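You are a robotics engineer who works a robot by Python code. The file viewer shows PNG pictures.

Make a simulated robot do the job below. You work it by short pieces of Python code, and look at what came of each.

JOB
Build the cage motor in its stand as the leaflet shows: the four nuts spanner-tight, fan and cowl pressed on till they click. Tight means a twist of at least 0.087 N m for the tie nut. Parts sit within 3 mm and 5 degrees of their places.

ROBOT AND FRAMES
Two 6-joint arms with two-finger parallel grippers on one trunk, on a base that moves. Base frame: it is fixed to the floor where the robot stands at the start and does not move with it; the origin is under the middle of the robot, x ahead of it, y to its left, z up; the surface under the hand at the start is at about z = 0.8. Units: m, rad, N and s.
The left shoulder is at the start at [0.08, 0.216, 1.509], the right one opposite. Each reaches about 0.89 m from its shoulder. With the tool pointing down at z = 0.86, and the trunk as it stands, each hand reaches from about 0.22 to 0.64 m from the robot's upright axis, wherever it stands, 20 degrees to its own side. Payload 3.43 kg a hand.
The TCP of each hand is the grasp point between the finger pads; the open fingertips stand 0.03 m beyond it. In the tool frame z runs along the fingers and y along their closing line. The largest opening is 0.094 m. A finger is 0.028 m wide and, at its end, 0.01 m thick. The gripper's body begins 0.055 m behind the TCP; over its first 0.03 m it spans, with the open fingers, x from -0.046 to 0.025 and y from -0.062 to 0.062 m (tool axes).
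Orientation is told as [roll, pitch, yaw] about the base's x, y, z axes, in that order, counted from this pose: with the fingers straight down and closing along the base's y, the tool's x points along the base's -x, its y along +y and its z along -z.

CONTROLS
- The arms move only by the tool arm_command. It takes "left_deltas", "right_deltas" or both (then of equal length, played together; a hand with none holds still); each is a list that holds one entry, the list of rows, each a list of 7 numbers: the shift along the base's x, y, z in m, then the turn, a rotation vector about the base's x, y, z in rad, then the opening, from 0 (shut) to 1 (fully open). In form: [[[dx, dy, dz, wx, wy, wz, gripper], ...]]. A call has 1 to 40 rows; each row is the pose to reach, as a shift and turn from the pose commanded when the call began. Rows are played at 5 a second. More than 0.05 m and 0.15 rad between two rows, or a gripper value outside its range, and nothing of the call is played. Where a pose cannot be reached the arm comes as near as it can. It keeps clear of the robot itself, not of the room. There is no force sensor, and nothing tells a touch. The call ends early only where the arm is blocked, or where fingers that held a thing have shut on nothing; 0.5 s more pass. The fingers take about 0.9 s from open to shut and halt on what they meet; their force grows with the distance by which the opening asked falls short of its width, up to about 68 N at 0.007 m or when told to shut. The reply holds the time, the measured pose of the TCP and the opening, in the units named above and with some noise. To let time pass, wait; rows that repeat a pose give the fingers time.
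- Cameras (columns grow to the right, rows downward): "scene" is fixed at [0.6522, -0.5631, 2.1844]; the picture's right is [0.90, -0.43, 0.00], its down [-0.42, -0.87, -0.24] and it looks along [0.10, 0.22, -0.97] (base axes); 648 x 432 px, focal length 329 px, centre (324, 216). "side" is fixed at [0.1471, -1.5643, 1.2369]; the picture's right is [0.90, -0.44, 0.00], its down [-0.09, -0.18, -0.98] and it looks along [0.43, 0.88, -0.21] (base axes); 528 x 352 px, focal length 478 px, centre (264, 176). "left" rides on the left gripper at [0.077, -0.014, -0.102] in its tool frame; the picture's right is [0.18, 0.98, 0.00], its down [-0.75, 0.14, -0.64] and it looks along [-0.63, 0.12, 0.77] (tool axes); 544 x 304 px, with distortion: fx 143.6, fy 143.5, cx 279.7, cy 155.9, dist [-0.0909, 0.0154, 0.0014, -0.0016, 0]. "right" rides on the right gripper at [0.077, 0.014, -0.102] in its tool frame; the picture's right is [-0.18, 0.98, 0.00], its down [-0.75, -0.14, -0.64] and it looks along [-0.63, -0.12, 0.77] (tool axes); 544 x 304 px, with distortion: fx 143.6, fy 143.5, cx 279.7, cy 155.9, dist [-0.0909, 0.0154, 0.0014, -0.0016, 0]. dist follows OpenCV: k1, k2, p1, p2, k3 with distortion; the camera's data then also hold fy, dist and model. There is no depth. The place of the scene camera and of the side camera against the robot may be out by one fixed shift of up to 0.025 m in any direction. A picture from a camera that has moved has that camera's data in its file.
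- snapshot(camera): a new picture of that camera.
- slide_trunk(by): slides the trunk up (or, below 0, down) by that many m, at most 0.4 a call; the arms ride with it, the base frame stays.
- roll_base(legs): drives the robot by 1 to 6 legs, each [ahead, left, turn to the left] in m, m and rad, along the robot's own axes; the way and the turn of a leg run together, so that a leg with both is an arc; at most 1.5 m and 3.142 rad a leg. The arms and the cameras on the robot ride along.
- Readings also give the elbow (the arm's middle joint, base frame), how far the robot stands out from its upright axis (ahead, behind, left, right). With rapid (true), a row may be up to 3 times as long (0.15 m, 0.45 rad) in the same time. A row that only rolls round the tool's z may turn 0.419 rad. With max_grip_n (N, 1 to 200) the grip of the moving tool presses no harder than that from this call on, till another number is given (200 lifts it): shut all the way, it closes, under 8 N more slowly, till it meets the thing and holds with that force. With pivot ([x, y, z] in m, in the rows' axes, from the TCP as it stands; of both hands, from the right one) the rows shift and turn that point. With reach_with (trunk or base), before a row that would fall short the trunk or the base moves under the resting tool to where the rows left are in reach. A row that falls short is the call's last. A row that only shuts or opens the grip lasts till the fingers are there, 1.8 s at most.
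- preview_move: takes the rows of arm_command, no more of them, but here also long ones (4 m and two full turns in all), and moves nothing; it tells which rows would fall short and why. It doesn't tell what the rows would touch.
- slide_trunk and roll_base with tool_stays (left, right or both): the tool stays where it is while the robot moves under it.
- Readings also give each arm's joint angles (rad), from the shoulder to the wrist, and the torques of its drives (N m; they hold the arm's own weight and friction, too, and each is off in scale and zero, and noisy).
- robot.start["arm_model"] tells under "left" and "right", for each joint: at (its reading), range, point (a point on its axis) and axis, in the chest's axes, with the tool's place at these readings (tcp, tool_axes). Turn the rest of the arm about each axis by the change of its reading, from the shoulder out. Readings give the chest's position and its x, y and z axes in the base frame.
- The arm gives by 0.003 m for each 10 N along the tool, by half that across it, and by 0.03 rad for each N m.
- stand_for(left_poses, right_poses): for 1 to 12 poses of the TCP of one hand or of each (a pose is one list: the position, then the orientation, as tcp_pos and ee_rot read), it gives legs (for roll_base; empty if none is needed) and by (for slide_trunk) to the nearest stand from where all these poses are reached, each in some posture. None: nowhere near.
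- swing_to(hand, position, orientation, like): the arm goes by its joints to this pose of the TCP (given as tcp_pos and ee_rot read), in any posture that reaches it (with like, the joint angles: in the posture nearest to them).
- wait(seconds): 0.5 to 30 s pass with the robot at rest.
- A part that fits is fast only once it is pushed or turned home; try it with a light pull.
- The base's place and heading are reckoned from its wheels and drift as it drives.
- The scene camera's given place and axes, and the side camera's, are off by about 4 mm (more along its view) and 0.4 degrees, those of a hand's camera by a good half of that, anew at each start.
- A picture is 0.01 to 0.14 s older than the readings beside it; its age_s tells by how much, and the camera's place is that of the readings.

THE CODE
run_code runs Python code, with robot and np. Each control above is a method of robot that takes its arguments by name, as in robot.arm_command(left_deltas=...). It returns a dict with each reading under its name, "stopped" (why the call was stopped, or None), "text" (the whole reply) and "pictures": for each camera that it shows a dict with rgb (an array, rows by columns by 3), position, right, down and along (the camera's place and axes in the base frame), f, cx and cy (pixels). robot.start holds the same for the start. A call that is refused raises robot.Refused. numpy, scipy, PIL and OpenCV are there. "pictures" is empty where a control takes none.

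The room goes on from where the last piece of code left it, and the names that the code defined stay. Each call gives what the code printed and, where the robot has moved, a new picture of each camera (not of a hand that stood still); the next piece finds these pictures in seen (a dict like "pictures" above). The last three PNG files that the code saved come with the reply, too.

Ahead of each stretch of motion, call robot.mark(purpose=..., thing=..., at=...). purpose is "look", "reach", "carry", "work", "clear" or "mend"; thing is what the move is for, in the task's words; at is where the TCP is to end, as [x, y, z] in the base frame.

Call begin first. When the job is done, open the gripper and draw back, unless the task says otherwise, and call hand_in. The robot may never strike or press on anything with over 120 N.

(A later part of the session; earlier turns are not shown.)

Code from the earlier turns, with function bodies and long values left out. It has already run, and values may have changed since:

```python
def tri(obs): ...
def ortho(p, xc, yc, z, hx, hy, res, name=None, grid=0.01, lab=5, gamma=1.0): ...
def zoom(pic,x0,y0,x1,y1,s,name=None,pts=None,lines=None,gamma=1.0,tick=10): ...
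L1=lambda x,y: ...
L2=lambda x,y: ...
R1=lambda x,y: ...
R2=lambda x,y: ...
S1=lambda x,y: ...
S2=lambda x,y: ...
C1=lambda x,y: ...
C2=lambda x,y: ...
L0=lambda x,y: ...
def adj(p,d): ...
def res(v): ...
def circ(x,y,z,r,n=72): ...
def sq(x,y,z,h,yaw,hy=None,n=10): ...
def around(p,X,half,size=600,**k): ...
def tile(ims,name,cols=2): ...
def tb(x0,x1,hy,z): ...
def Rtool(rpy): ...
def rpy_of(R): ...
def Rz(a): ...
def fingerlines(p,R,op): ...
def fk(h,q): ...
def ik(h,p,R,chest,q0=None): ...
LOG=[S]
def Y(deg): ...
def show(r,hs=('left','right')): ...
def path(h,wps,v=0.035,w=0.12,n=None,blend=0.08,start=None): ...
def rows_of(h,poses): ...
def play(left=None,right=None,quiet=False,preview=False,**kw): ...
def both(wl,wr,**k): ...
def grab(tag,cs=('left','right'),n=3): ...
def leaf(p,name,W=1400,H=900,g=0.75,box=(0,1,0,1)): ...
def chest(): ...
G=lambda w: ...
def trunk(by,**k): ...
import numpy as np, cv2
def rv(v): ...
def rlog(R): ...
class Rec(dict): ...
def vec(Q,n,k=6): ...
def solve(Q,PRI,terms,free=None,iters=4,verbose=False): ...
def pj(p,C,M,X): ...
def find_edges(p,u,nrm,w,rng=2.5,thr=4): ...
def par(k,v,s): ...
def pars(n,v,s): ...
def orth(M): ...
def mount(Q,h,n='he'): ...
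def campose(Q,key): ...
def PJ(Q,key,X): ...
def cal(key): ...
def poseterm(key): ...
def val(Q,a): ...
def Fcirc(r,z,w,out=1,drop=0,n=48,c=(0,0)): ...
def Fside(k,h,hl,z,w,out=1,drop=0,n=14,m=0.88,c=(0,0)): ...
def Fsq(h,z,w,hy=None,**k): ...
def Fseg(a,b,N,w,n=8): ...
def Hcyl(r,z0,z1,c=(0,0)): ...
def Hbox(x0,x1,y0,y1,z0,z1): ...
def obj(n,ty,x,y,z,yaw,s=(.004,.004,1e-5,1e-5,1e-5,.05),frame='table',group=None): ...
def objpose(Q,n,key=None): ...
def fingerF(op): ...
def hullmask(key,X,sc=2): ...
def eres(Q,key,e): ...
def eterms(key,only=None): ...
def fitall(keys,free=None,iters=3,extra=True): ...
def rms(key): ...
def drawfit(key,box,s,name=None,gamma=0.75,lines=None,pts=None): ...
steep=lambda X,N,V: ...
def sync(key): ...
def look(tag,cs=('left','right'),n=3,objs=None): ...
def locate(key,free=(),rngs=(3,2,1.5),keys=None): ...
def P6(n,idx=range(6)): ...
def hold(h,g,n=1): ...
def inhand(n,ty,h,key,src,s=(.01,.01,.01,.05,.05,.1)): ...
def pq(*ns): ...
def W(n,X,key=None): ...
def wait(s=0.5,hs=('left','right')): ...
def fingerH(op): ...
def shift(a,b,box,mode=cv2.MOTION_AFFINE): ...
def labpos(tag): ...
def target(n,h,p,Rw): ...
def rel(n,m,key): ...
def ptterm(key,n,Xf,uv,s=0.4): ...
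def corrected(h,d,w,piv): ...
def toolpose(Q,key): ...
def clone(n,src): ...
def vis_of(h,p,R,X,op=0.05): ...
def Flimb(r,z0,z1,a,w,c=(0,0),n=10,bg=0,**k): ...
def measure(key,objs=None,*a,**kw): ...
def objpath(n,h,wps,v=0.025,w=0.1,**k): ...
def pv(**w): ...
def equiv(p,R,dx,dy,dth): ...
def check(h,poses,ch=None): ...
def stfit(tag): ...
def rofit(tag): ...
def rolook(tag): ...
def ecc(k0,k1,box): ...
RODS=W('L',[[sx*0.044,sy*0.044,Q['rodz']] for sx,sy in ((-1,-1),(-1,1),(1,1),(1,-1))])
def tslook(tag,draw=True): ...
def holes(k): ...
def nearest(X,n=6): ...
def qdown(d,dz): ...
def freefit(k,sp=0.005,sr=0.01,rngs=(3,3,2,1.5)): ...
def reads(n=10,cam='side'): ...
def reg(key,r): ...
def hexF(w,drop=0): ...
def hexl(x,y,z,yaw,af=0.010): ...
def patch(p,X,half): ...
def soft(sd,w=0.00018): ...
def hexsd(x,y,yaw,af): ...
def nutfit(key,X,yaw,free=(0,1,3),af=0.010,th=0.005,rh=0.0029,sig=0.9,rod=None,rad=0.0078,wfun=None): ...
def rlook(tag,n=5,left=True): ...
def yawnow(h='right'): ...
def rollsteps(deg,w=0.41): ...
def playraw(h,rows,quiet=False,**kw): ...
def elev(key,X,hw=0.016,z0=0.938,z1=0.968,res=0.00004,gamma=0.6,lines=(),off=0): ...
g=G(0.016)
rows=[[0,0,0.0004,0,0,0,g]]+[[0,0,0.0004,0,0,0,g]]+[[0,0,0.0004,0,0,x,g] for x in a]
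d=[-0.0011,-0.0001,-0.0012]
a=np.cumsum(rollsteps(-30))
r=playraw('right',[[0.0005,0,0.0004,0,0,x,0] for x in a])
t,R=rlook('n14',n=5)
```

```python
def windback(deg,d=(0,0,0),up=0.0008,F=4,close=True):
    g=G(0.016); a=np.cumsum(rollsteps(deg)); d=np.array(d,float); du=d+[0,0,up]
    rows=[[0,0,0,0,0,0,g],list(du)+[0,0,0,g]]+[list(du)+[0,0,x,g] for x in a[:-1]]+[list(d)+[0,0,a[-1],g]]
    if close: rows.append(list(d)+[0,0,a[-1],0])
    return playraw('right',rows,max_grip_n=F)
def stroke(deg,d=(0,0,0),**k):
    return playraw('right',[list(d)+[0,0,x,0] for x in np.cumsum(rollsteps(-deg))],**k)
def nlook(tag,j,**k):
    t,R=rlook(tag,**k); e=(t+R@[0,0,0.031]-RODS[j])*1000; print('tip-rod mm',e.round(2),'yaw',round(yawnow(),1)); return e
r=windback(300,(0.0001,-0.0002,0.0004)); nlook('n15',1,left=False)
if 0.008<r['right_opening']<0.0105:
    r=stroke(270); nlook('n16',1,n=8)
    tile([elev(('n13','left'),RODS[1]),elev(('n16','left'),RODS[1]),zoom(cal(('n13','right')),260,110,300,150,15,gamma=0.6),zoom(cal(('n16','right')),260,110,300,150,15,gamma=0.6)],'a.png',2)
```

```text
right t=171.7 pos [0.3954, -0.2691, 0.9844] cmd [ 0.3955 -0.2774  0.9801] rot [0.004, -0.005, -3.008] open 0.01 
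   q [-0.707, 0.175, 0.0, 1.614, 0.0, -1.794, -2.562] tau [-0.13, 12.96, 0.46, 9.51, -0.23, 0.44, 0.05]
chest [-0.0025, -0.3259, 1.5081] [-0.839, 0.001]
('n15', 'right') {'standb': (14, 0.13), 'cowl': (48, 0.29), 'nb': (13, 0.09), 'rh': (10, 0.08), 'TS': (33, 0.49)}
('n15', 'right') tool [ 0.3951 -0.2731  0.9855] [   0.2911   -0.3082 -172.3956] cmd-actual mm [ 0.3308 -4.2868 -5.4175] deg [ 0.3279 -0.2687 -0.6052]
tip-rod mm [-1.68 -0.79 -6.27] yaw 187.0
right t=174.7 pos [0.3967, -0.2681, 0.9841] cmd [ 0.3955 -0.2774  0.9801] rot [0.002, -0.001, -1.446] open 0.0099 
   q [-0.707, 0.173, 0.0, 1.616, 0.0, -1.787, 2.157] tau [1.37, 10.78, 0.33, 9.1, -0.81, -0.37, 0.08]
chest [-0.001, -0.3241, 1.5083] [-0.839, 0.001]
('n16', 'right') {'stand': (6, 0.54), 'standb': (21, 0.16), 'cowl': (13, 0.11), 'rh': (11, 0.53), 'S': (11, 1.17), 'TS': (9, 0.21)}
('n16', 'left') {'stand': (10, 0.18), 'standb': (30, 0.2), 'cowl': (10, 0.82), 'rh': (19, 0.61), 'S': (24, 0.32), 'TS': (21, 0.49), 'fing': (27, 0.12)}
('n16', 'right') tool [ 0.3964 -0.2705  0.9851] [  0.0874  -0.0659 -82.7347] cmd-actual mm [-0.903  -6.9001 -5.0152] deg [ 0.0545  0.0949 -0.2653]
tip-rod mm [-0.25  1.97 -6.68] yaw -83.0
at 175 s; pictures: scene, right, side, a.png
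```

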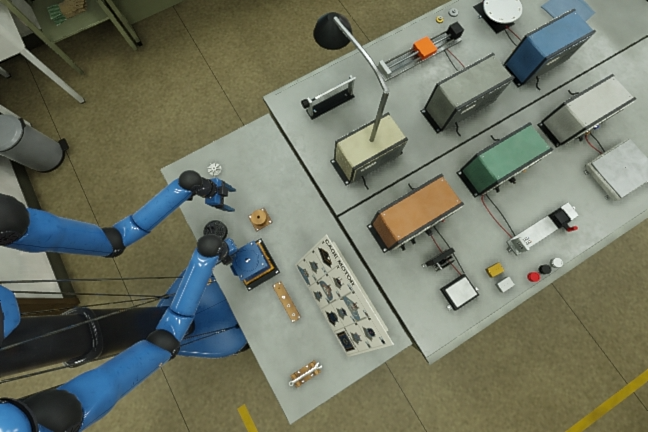

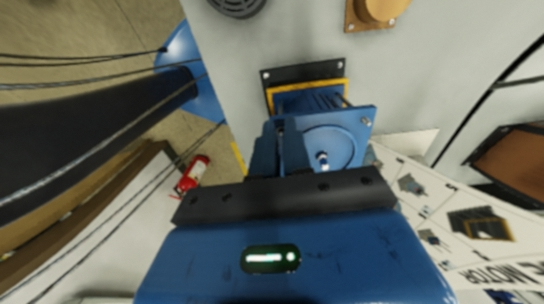

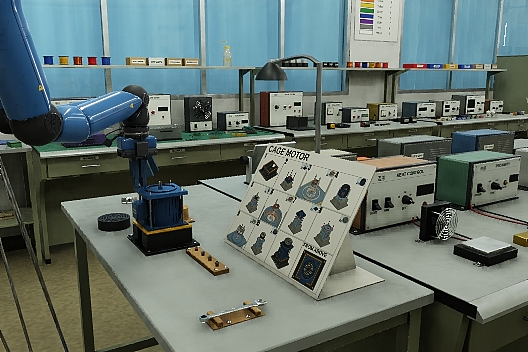

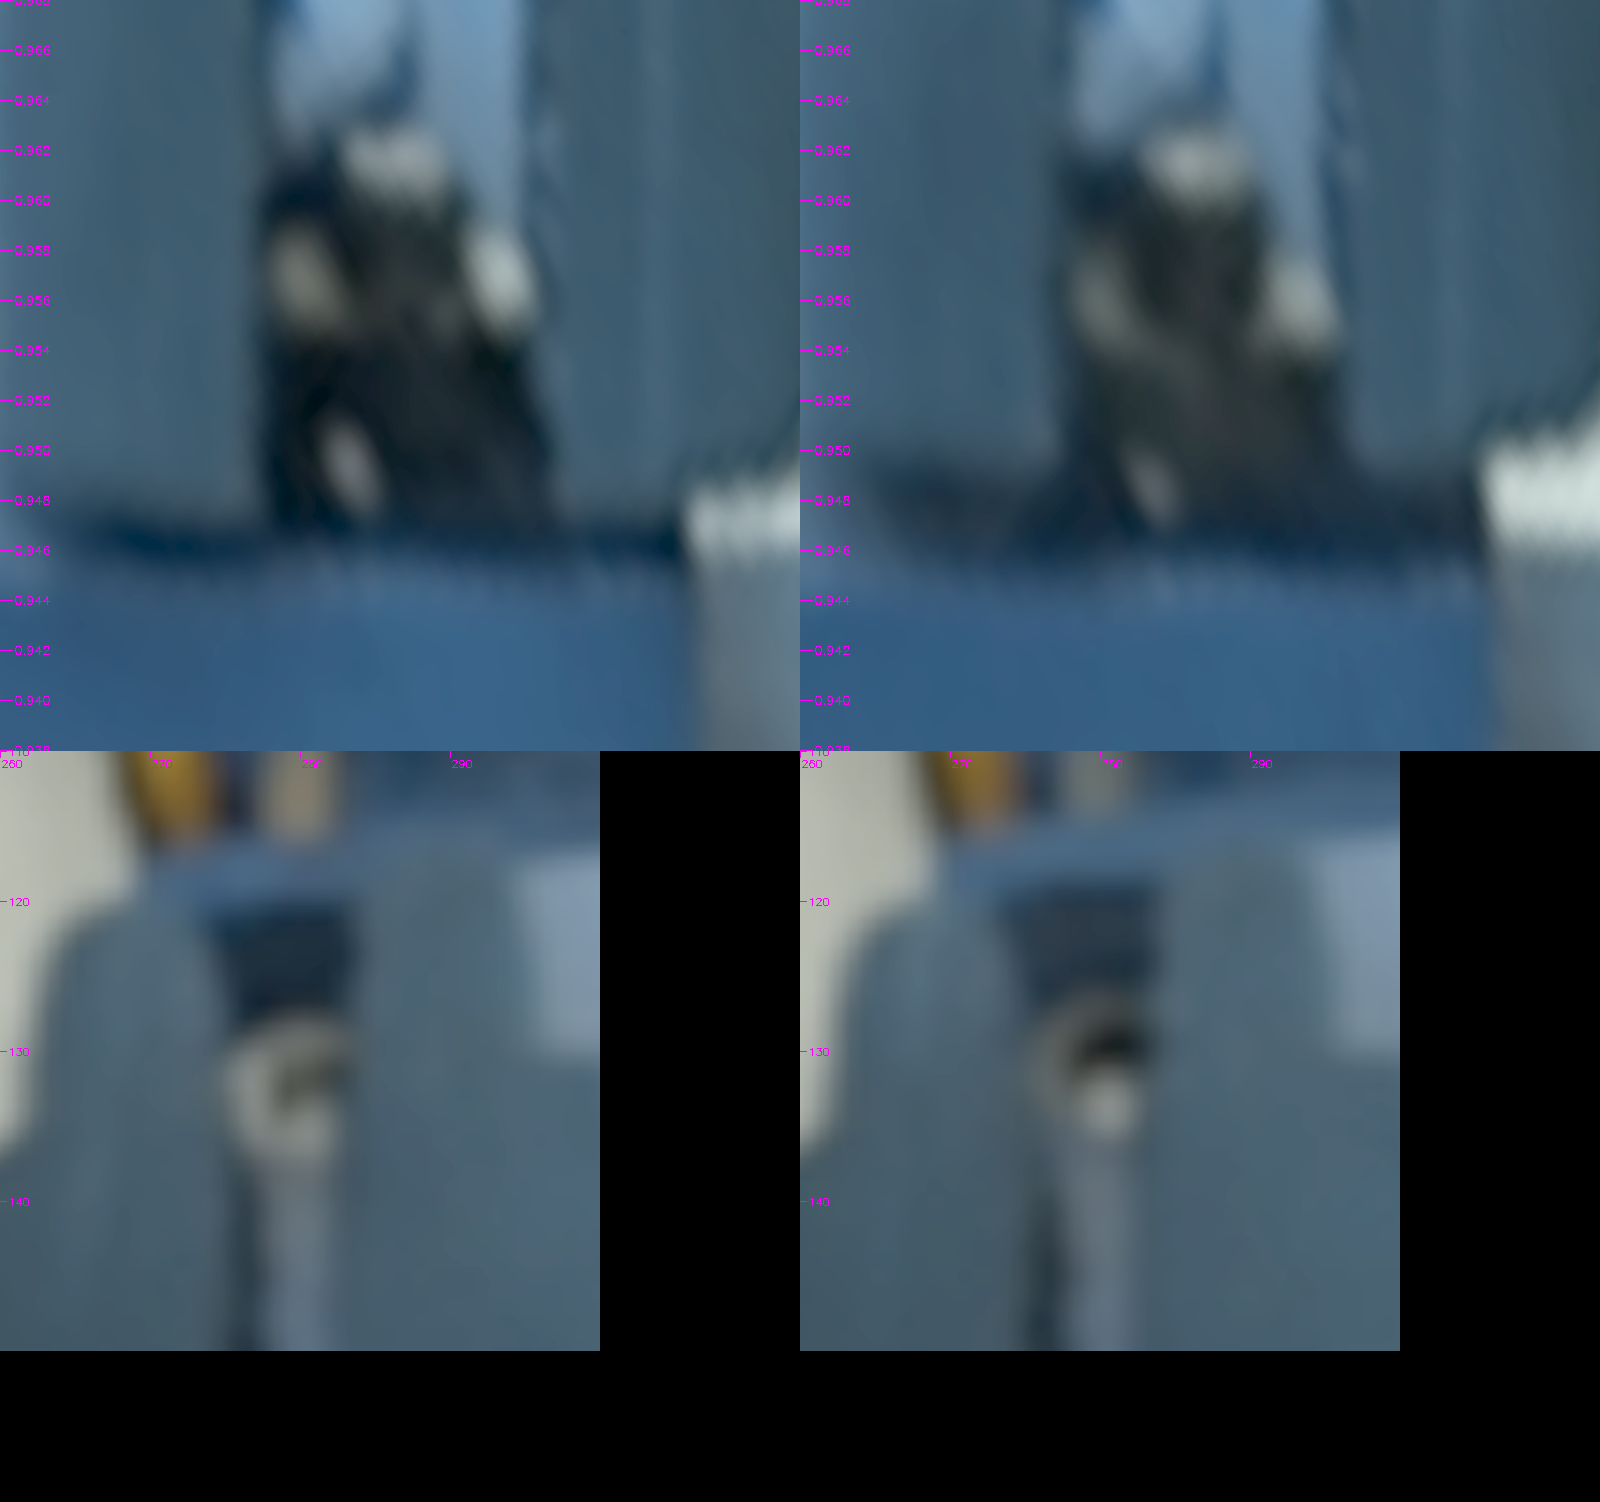

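```python
r=stroke(30); nlook('n17',1,left=False)
if r['right_opening']<0.0103:
    r=windback(300,(0.0007,-0.0002,-0.0010),up=0.0012); nlook('n18',1,left=False)
    if 0.008<r['right_opening']<0.0105:
        r=stroke(90); nlook('n19',1,n=8)
        tile([elev(('n16','left'),RODS[1]),elev(('n19','left'),RODS[1]),zoom(cal(('n19','right')),260,110,300,150,15,gamma=0.6)],'a.png',2)
```

```text
right t=175.7 pos [0.395, -0.2689, 0.9834] cmd [ 0.3955 -0.2774  0.9801] rot [0.004, -0.001, -1.97] open 0.0099 
   q [-0.705, 0.171, 0.0, 1.616, -0.002, -1.785, 2.679] tau [0.62, 11.58, 0.36, 9.29, -0.42, 0.11, 0.03]
chest [-0.0006, -0.3259, 1.5075] [-0.839, 0.001]
('n17', 'right') {'stand': (6, 0.06), 'standb': (18, 0.07), 'cowl': (30, 0.13), 'nb': (3, 0.26), 'S': (2, 0.75), 'TS': (21, 0.51)}
('n17', 'right') tool [ 0.3958 -0.2724  0.9847] [   0.2152   -0.1321 -112.7668] cmd-actual mm [-0.3292 -4.9802 -4.6239] deg [ 0.2054  0.1469 -0.2335]
tip-rod mm [-0.79 -0.03 -7.07] yaw -113.0
right t=180.5 pos [0.3942, -0.2678, 0.9821] cmd [ 0.3962 -0.2776  0.9791] rot [0.004, -0.012, -3.013] open 0.0097 
   q [-0.707, 0.176, 0.0, 1.606, 0.003, -1.792, -2.56] tau [1.8, 13.5, 1.03, 9.98, -0.57, 0.43, 0.01]
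chest [-0.0002, -0.3258, 1.5074] [-0.839, 0.001]
('n18', 'right') {'standb': (14, 0.11), 'cowl': (48, 0.36), 'nb': (11, 0.1), 'rh': (10, 0.12), 'TS': (32, 0.85)}
('n18', 'right') tool [ 0.3949 -0.2723  0.9836] [   0.2091   -0.5863 -172.5558] cmd-actual mm [ 1.2589 -5.3136 -4.5295] deg [ 0.2811 -0.5553 -0.4453]
tip-rod mm [-2.06  0.06 -8.16] yaw 187.0
right t=182.1 pos [0.396, -0.2684, 0.9821] cmd [ 0.3962 -0.2776  0.9791] rot [0.002, -0.01, 1.702] open 0.0098 
   q [-0.7, 0.173, 0.0, 1.611, 0.012, -1.78, -0.995] tau [2.06, 12.19, 0.49, 9.2, -1.01, -0.51, 0.02]
chest [-0.0016, -0.3251, 1.5086] [-0.839, 0.001]
('n19', 'right') {'stand': (6, 0.32), 'standb': (6, 0.3), 'cowl': (11, 1.13), 'rh': (4, 1.02), 'TS': (43, 0.61)}
('n19', 'left') {'stand': (10, 0.35), 'standb': (30, 0.17), 'cowl': (10, 0.66), 'rh': (19, 0.55), 'S': (23, 0.22), 'TS': (21, 0.43), 'fing': (27, 0.12)}
('n19', 'right') tool [ 0.3969 -0.2718  0.9833] [ 0.2287 -0.5643 97.6723] cmd-actual mm [-0.7093 -5.8463 -4.2367] deg [-0.5305 -0.2988 -0.6734]
tip-rod mm [ 0.05  1.03 -8.45] yaw 97.0
at 182 s; pictures: scene, right, side, a.png
```

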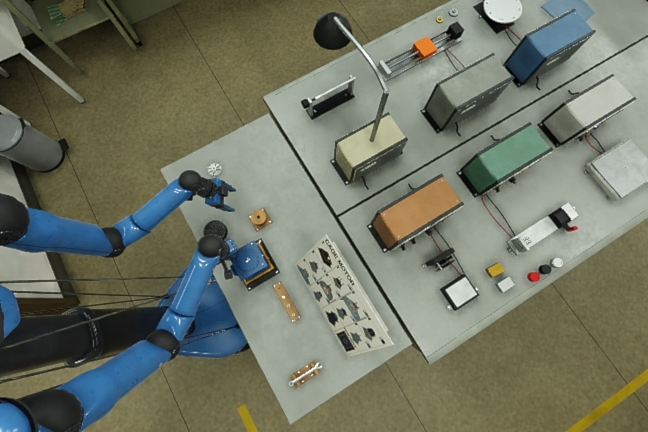

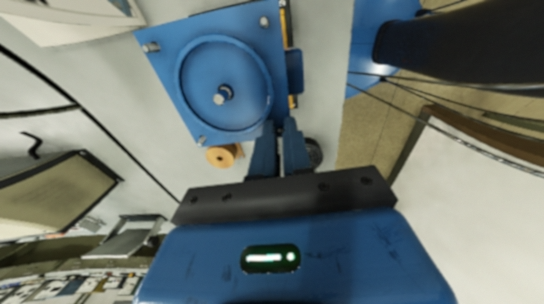

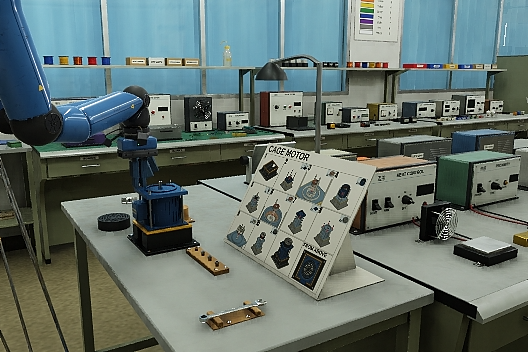

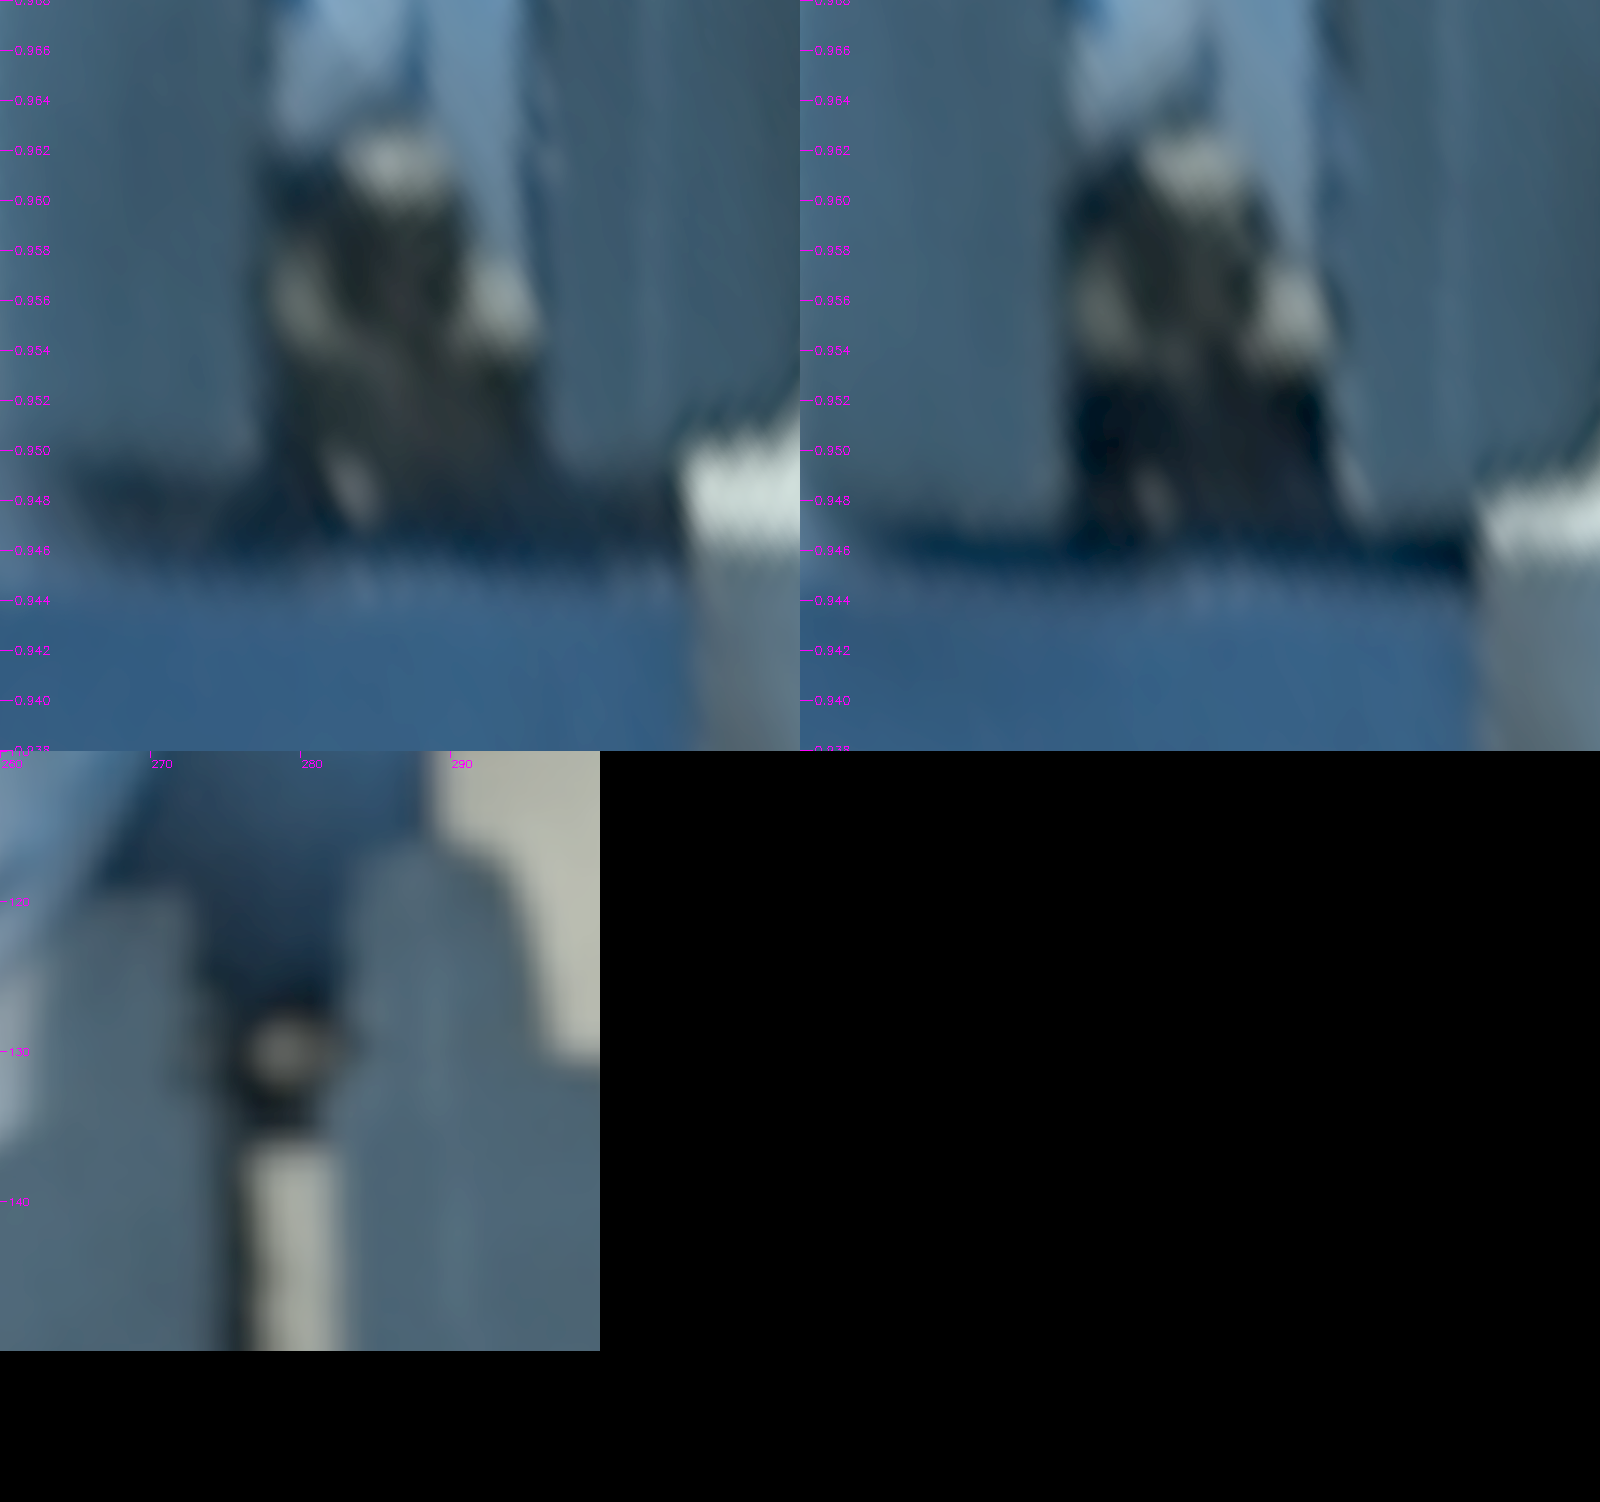

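```python
tot=1003
for i in range(4):
    r=stroke(45,(0,0,0.0005 if i==0 else 0)); tot+=45; print('total',tot)
    if r['right_opening']>0.0103: break
nlook('n20',1,n=8)
tile([elev(('n19','left'),RODS[1]),elev(('n20','left'),RODS[1]),zoom(cal(('n20','right')),260,110,300,150,15,gamma=0.6)],'a.png',2)
```

```text
right t=183.2 pos [0.3982, -0.2675, 0.9821] cmd [ 0.3962 -0.2776  0.9796] rot [0.01, -0.005, 0.918] open 0.0097 
   q [-0.702, 0.176, 0.0, 1.607, 0.009, -1.778, -0.213] tau [0.65, 11.68, 0.59, 9.49, -0.63, -0.65, 0.06]
chest [-0.0014, -0.3254, 1.5086] [-0.839, 0.001]
total 1048
right t=184.4 pos [0.3979, -0.2677, 0.9835] cmd [ 0.3962 -0.2776  0.9796] rot [0.004, -0.005, 0.147] open 0.0096 
   q [-0.705, 0.171, 0.0, 1.613, 0.0, -1.778, 0.564] tau [0.27, 11.24, 0.62, 9.47, 0.17, -0.97, 0.26]
chest [-0.0, -0.3246, 1.507] [-0.839, 0.001]
total 1093
right t=185.5 pos [0.3971, -0.2694, 0.9843] cmd [ 0.3962 -0.2776  0.9796] rot [0.009, -0.005, -0.659] open 0.0101 
   q [-0.707, 0.168, 0.0, 1.618, -0.003, -1.775, 1.368] tau [-1.09, 11.68, 0.66, 10.57, 0.36, -0.53, 0.02]
chest [-0.0003, -0.3249, 1.507] [-0.839, 0.001]
total 1138
right t=186.7 pos [0.3971, -0.2683, 0.9815] cmd [ 0.3962 -0.2776  0.9796] rot [0.0, 0.004, -1.444] open 0.01 
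   q [-0.705, 0.173, 0.0, 1.609, 0.003, -1.778, 2.155] tau [1.91, 11.34, 0.35, 10.01, -0.46, -0.29, 0.07]
chest [-0.0021, -0.3248, 1.5079] [-0.839, 0.001]
total 1183
('n20', 'right') {'stand': (6, 0.52), 'standb': (22, 0.15), 'cowl': (13, 0.15), 'rh': (11, 0.33), 'S': (11, 0.92), 'TS': (9, 0.15)}
('n20', 'left') {'stand': (10, 0.26), 'standb': (30, 0.21), 'cowl': (10, 0.24), 'rh': (19, 0.48), 'S': (24, 0.3), 'TS': (21, 0.49), 'fing': (27, 0.13)}
('n20', 'right') tool [ 0.3962 -0.271   0.983 ] [  0.0503   0.237  -82.7209] cmd-actual mm [-0.0423 -6.621  -3.43  ] deg [-0.2414  0.0205 -0.279 ]
tip-rod mm [-0.45  1.65 -8.76] yaw -83.0
at 187 s; pictures: scene, right, side, a.png
```

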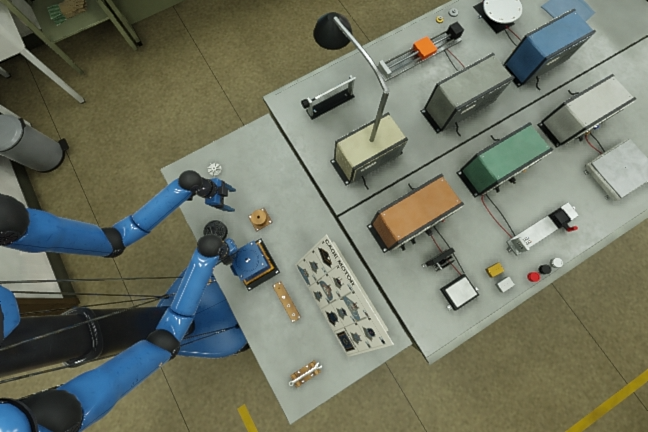

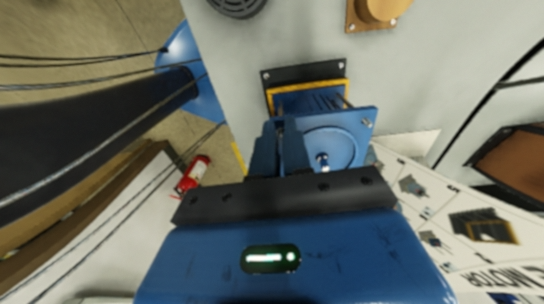

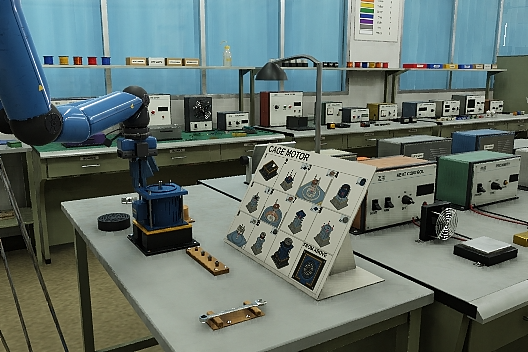

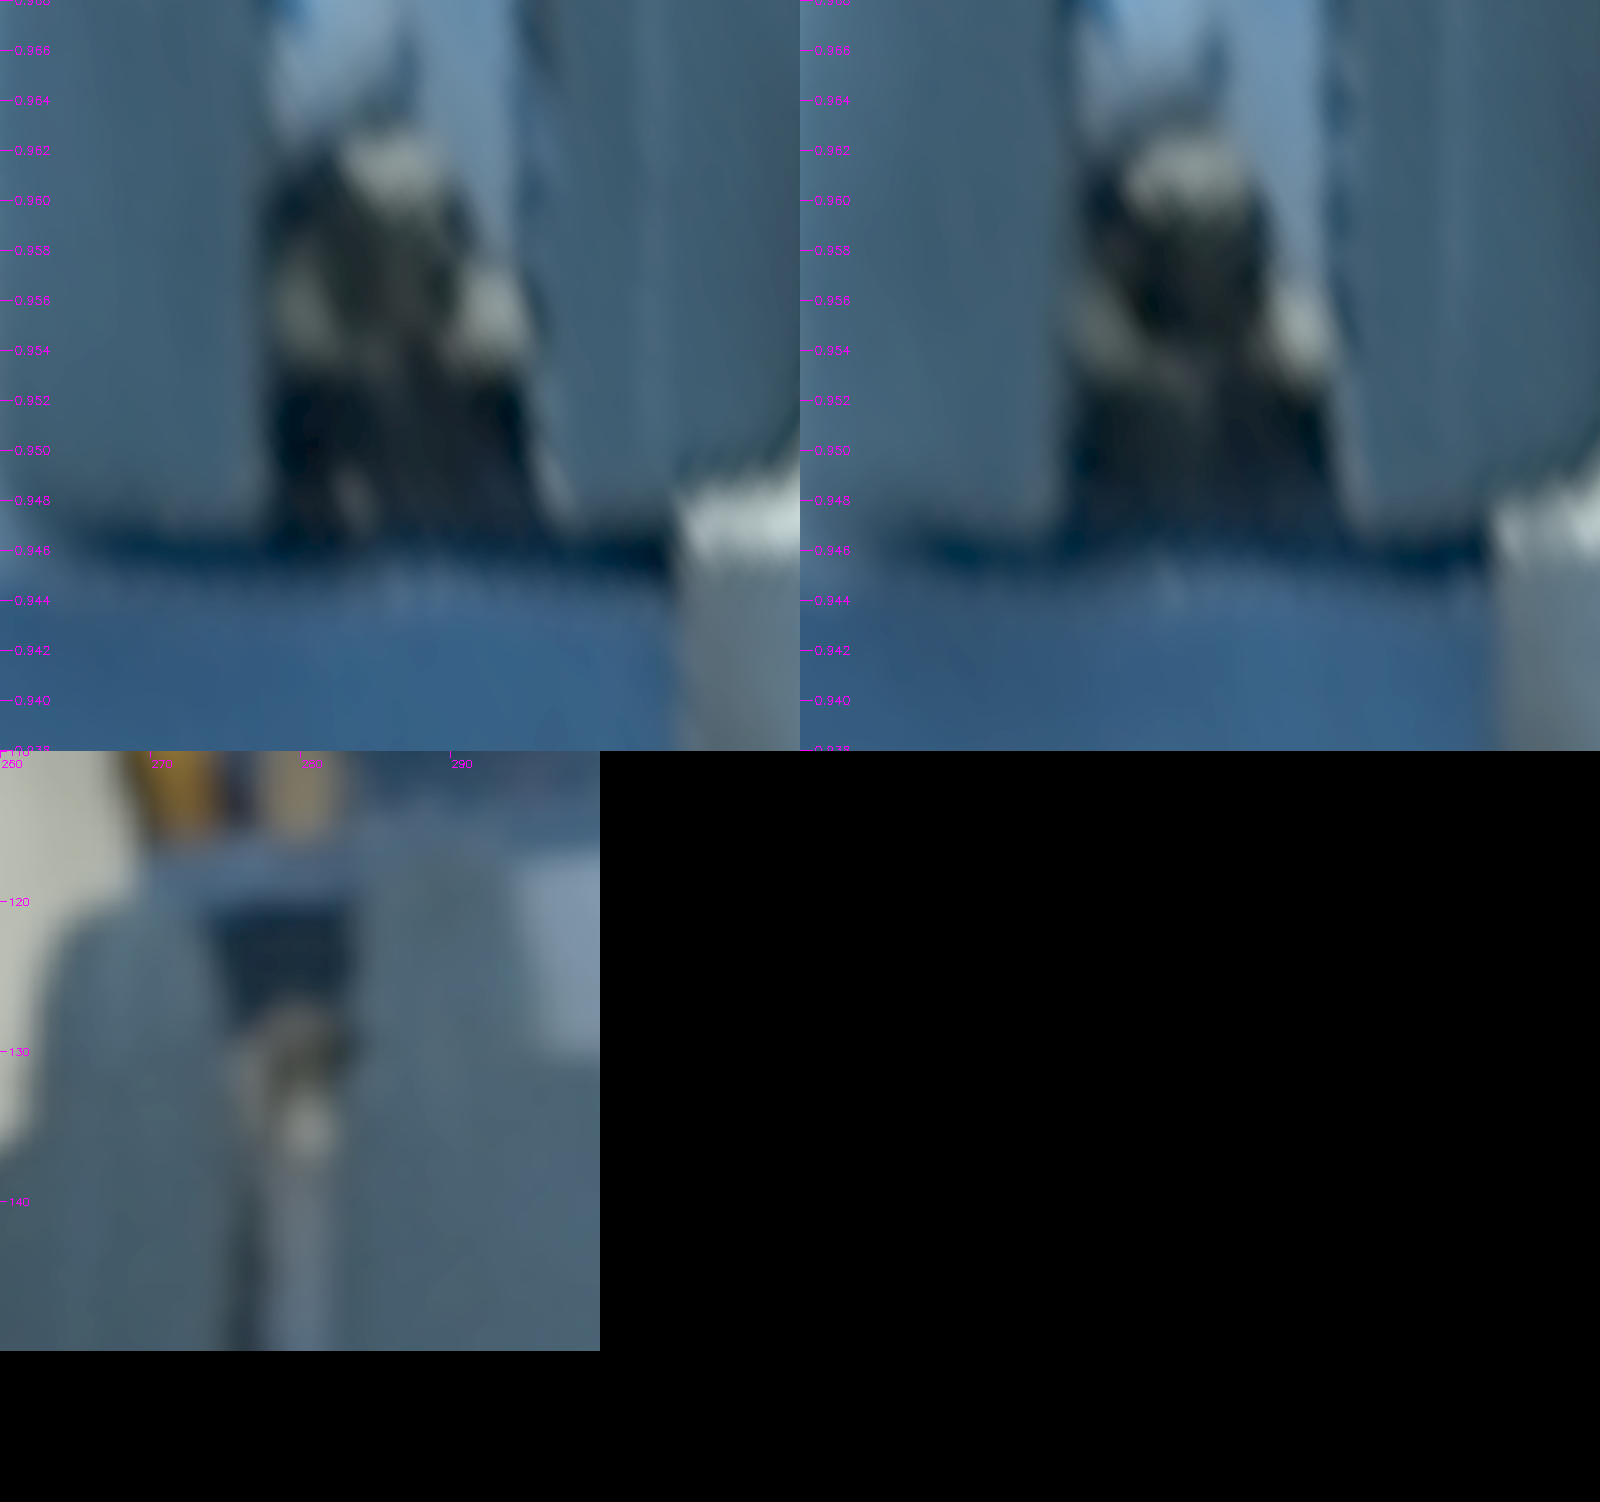

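```python
r=stroke(30); tot+=30; print('total',tot)
if r['right_opening']<=0.0103:
    r=windback(240,(-0.0003,0.0002,0.0002),up=0.0015); nlook('n21',1,left=False)
    if 0.008<r['right_opening']<0.0104:
        r=stroke(30); tot+=30; print('total',tot); nlook('n22',1,n=8)
        tile([elev(('n20','left'),RODS[1]),elev(('n22','left'),RODS[1]),zoom(cal(('n22','right')),260,110,300,150,15,gamma=0.6)],'a.png',2)
```

```text
right t=187.7 pos [0.3971, -0.2672, 0.9836] cmd [ 0.3962 -0.2776  0.9796] rot [0.003, 0.003, -1.975] open 0.01 
   q [-0.707, 0.175, 0.0, 1.607, 0.0, -1.782, 2.684] tau [1.71, 12.2, 0.39, 9.65, -0.63, -0.68, 0.07]
chest [-0.0002, -0.3248, 1.5077] [-0.839, 0.001]
total 1213
right t=192.0 pos [0.396, -0.2697, 0.9831] cmd [ 0.3959 -0.2774  0.9798] rot [0.007, -0.003, 2.223] open 0.0095 
   q [-0.702, 0.178, 0.0, 1.606, 0.002, -1.789, -1.517] tau [0.39, 11.64, 0.71, 9.7, -0.06, -0.25, 0.02]
chest [-0.0006, -0.3252, 1.5077] [-0.839, 0.001]
('n21', 'right') {'rh': (9, 0.43), 'TS': (30, 0.35)}
('n21', 'right') tool [ 0.3974 -0.2722  0.9829] [  0.4267  -0.1312 127.4996] cmd-actual mm [-1.5524 -5.2601 -3.0701] deg [ 0.1538 -0.419  -0.5001]
tip-rod mm [ 0.53  0.28 -8.92] yaw 127.0
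right t=193.1 pos [0.397, -0.2687, 0.9841] cmd [ 0.3959 -0.2774  0.9798] rot [0.002, -0.003, 1.693] open 0.0095 
   q [-0.705, 0.176, 0.0, 1.609, 0.003, -1.785, -0.984] tau [1.57, 12.95, 0.56, 9.76, -0.5, -0.05, 0.04]
chest [-0.0012, -0.3259, 1.5084] [-0.839, 0.001]
total 1243
('n22', 'right') {'stand': (6, 0.1), 'standb': (6, 0.29), 'cowl': (12, 0.56), 'rh': (3, 0.87), 'TS': (43, 0.32)}
('n22', 'left') {'stand': (10, 0.23), 'standb': (30, 0.25), 'cowl': (10, 0.22), 'rh': (19, 0.57), 'S': (20, 0.16), 'TS': (21, 0.31), 'fing': (27, 0.13)}
('n22', 'right') tool [ 0.3969 -0.2717  0.9845] [ 0.1784 -0.0347 97.1769] cmd-actual mm [-1.0772 -5.6989 -4.736 ] deg [-0.0125 -0.1814 -0.1769]
tip-rod mm [ 0.18  0.81 -7.26] yaw 97.0
at 193 s; pictures: scene, right, side, a.png
```

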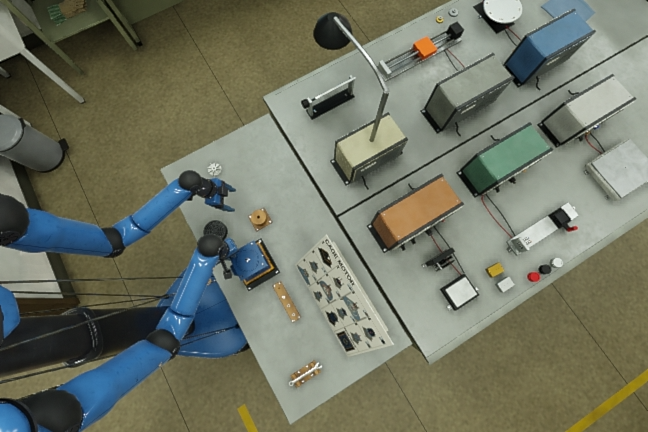

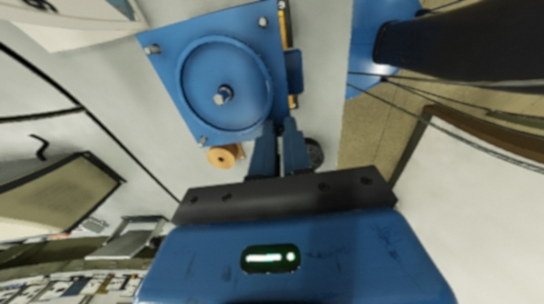

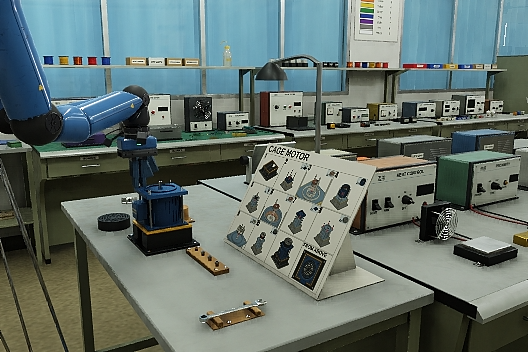

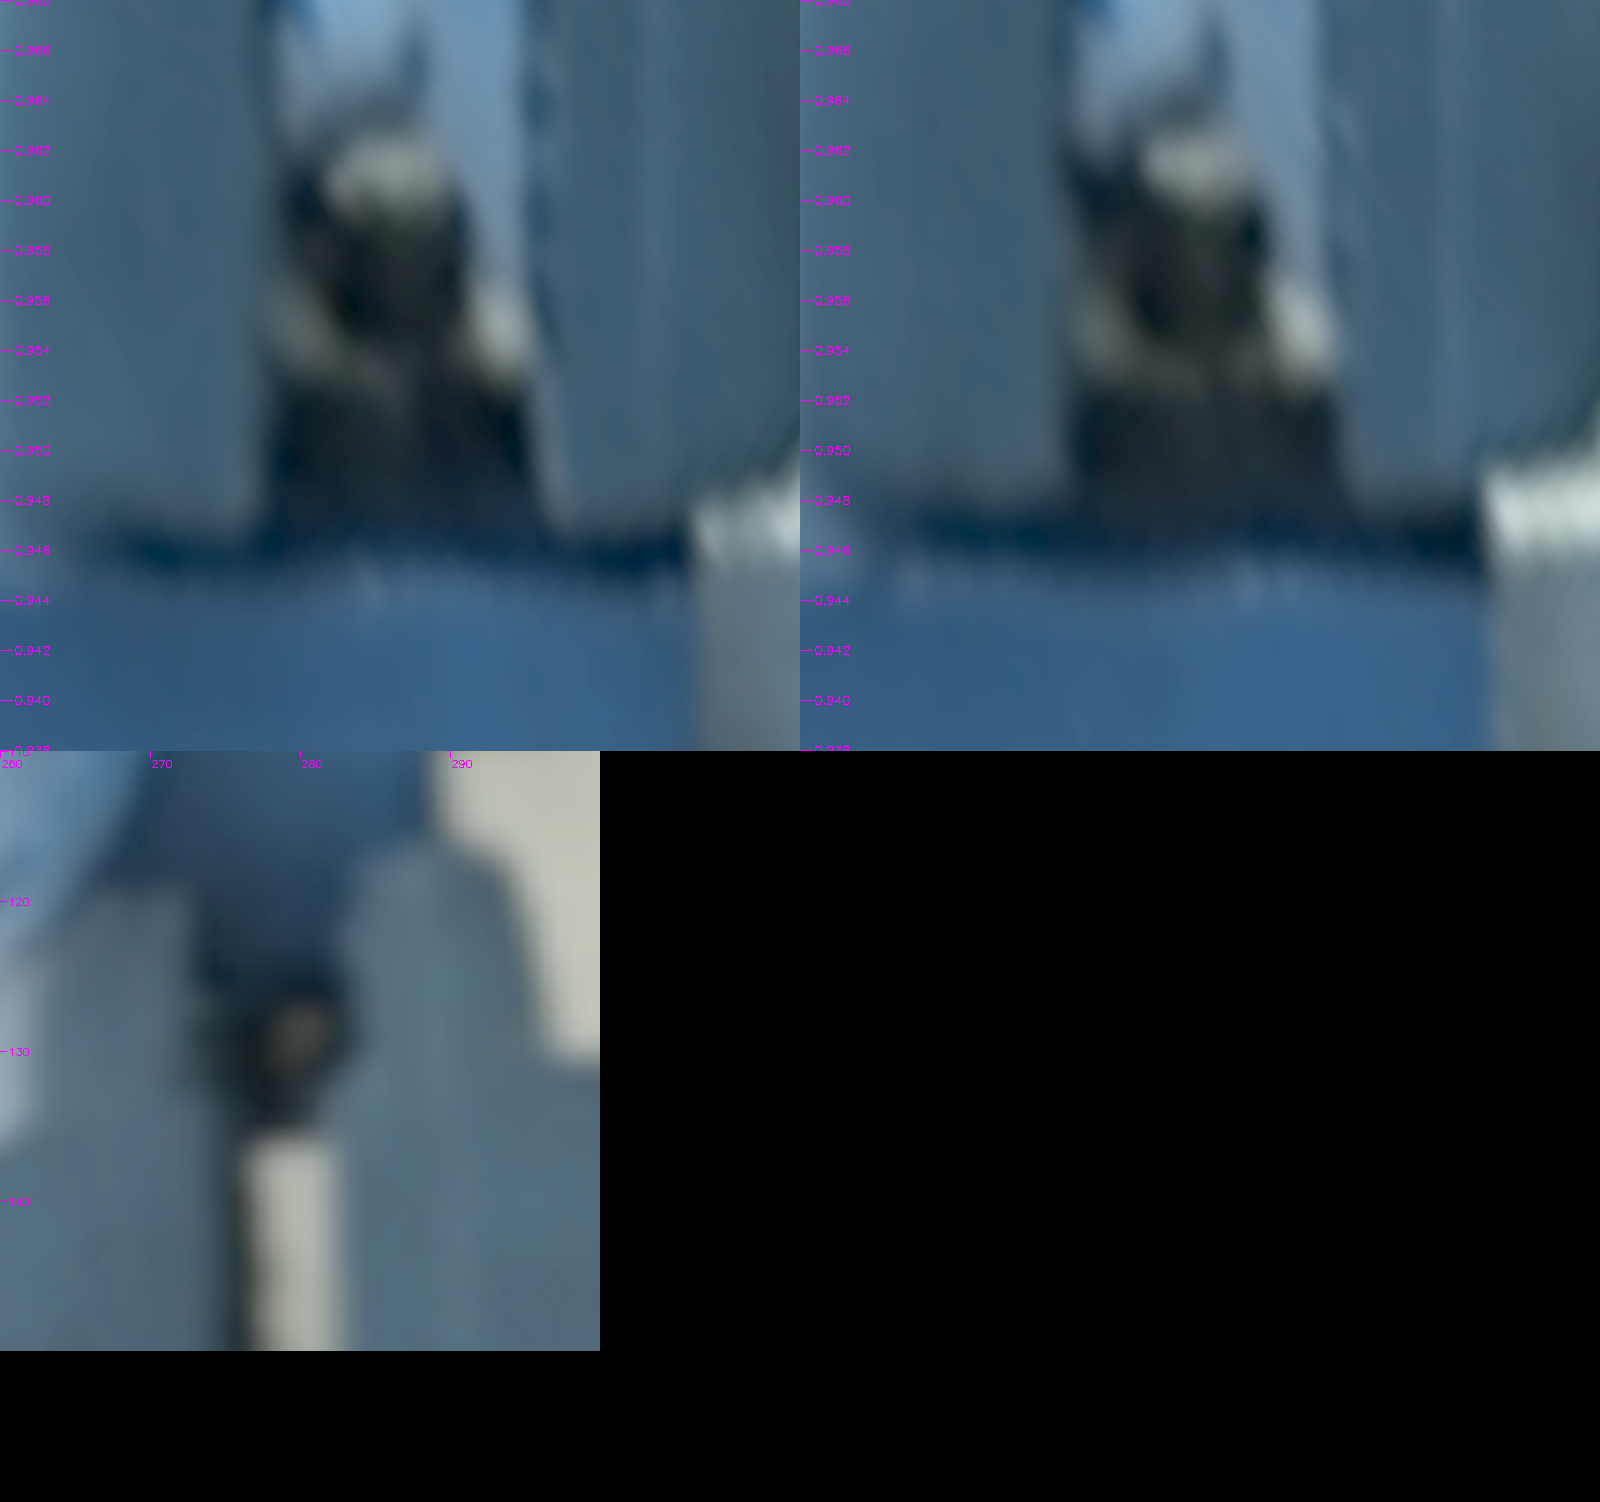

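```python
r=windback(60,(0,0,-0.0028),up=0.0005); nlook('n23',1,left=False)
if 0.008<r['right_opening']<0.0104:
    r=stroke(28); tot+=28; print('total',tot); nlook('n24',1,n=8)
    tile([elev(('n24','left'),RODS[1]),zoom(cal(('n24','right')),260,110,300,150,15,gamma=0.6)],'a.png',2)
```

```text
right t=196.5 pos [0.3964, -0.2703, 0.98] cmd [ 0.3959 -0.2774  0.977 ] rot [0.005, -0.006, 2.747] open 0.0094 
   q [-0.705, 0.176, 0.0, 1.597, 0.002, -1.778, -2.037] tau [0.24, 11.76, 0.62, 9.68, 0.07, -0.09, 0.04]
chest [-0.0015, -0.3255, 1.5071] [-0.839, 0.001]
('n23', 'right') {'cowl': (31, 0.27), 'rh': (17, 0.41), 'TS': (31, 0.66)}
('n23', 'right') tool [ 0.3972 -0.2722  0.9807] [  0.3009  -0.2883 157.4067] cmd-actual mm [-1.3101 -5.2032 -3.7487] deg [ 0.1657 -0.3824 -0.4075]
tip-rod mm [  0.3    0.21 -11.04] yaw 157.0
right t=197.7 pos [0.3962, -0.2706, 0.9799] cmd [ 0.3959 -0.2774  0.977 ] rot [0.003, -0.002, 2.254] open 0.0095 
   q [-0.705, 0.173, 0.0, 1.602, 0.002, -1.777, -1.545] tau [-0.99, 10.34, 0.58, 9.05, 0.14, -0.82, 0.07]
chest [-0.0009, -0.326, 1.5079] [-0.839, 0.001]
total 1271
('n24', 'right') {'rh': (9, 0.8), 'TS': (33, 0.56)}
('n24', 'left') {'stand': (10, 0.29), 'standb': (30, 0.24), 'cowl': (10, 0.58), 'rh': (19, 0.49), 'S': (23, 0.31), 'TS': (19, 0.47), 'fing': (27, 0.14)}
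('n24', 'right') tool [ 0.397  -0.2727  0.981 ] [  0.1903  -0.0598 129.2476] cmd-actual mm [-1.1556 -4.7064 -4.0155] deg [ 0.0737 -0.1853 -0.2477]
tip-rod mm [  0.26  -0.23 -10.78] yaw 129.0
at 198 s; pictures: scene, right, side, a.png
```

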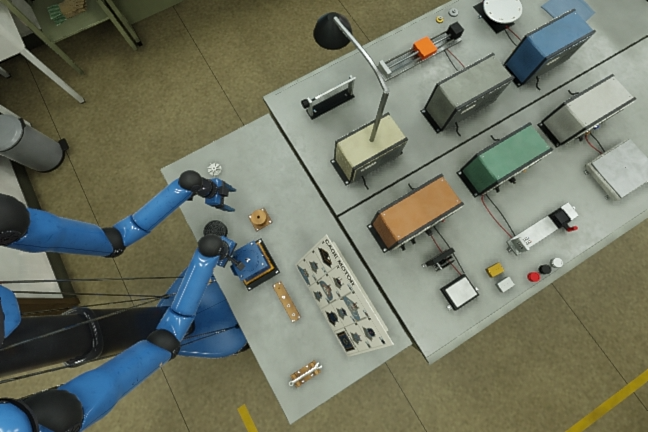

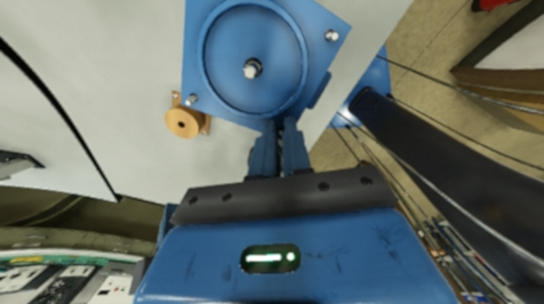

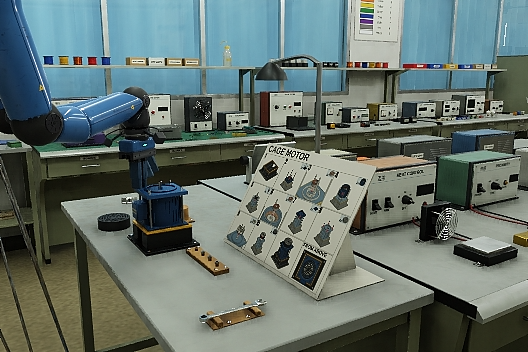

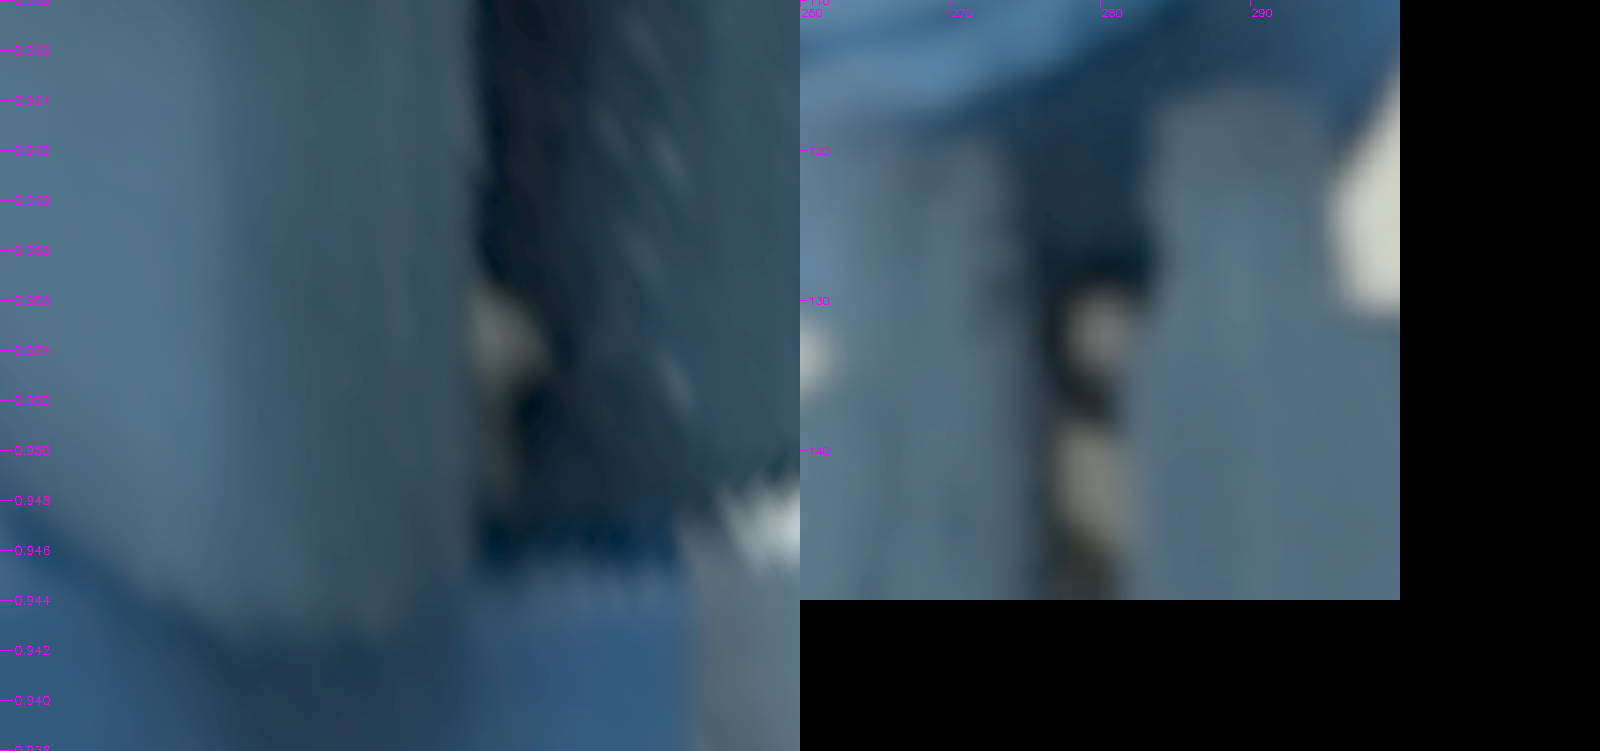

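```python
def blob(t,s0,s1,za,zb):
    im=elev((t,'left'),RODS[1],gamma=1.0)[...,0].astype(float); res_=0.00004
    a=im[int((0.968-zb)/res_):int((0.968-za)/res_),int((s0+0.016)/res_):int((s1+0.016)/res_)].mean(1); z=zb-np.arange(len(a))*res_
    i=a.argmax(); lo=a[i:].min(); j=i+np.argmax(a[i:]<(a[i]+lo)/2); return z[i],z[j]
for t,ang in (('n8',283),('n13',583),('n16',883),('n19',1003),('n20',1183),('n22',1243)):
    a=blob(t,-0.0015,0.001,0.957,0.964); b=blob(t,0.003,0.0045,0.950,0.959); c=blob(t,-0.0042,-0.003,0.950,0.959)
    print(t,ang,'rod',np.round(a,4),'nutR',np.round(b,4),'nutL',np.round(c,4),'mean edge',round((b[1]+c[1])/2*1000,2),'+turns',round((b[1]+c[1])/2*1000+ang/360,2))
for r_ in LOG[-22:]: print(r_['t'],r_['right_opening'],r_['right_joint torques'][6],round(np.degrees((r_['right_ee_rot'][2]-rpy_of(r_['cmd']['right'][1])[2]+np.pi)%(2*np.pi)-np.pi),2))
```

```text
n8 283 rod [0.9616 0.9603] nutR [0.9576 0.9559] nutL [0.9574 0.9558] mean edge 955.88 +turns 956.67
n13 583 rod [0.9617 0.9604] nutR [0.9573 0.9555] nutL [0.9566 0.9552] mean edge 955.34 +turns 956.96
n16 883 rod [0.9616 0.9603] nutR [0.9562 0.9545] nutL [0.9555 0.9541] mean edge 954.28 +turns 956.73
n19 1003 rod [0.9615 0.9601] nutR [0.9556 0.954 ] nutL [0.9552 0.9537] mean edge 953.86 +turns 956.65
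n20 1183 rod [0.9614 0.96  ] nutR [0.9551 0.9534] nutL [0.9546 0.9531] mean edge 953.28 +turns 956.57
n22 1243 rod [0.9615 0.9603] nutR [0.9553 0.9533] nutL [0.9544 0.953 ] mean edge 953.14 +turns 956.59
152.9 0.0092 0.01 0.14
156.0 0.0092 0.13 0.38
157.1 0.0092 -0.01 -0.02
157.3 0.0092 -0.02 -0.02
160.6 0.0161 0.04 0.23
162.9 0.0097 0.01 0.03
165.9 0.01 0.04 0.04
166.8 0.0099 0.09 0.18
171.7 0.01 0.05 0.65
174.7 0.0099 0.08 0.15
175.7 0.0099 0.03 0.13
180.5 0.0097 0.01 0.37
182.1 0.0098 0.02 0.52
183.2 0.0097 0.06 0.6
184.4 0.0096 0.26 1.42
185.5 0.0101 0.02 0.24
186.7 0.01 0.07 0.26
187.7 0.01 0.07 -0.16
192.0 0.0095 0.02 0.37
193.1 0.0095 0.04 0.0
196.5 0.0094 0.04 0.39
197.7 0.0095 0.07 0.14
at 198 s; pictures: none, as the robot has not moved
```

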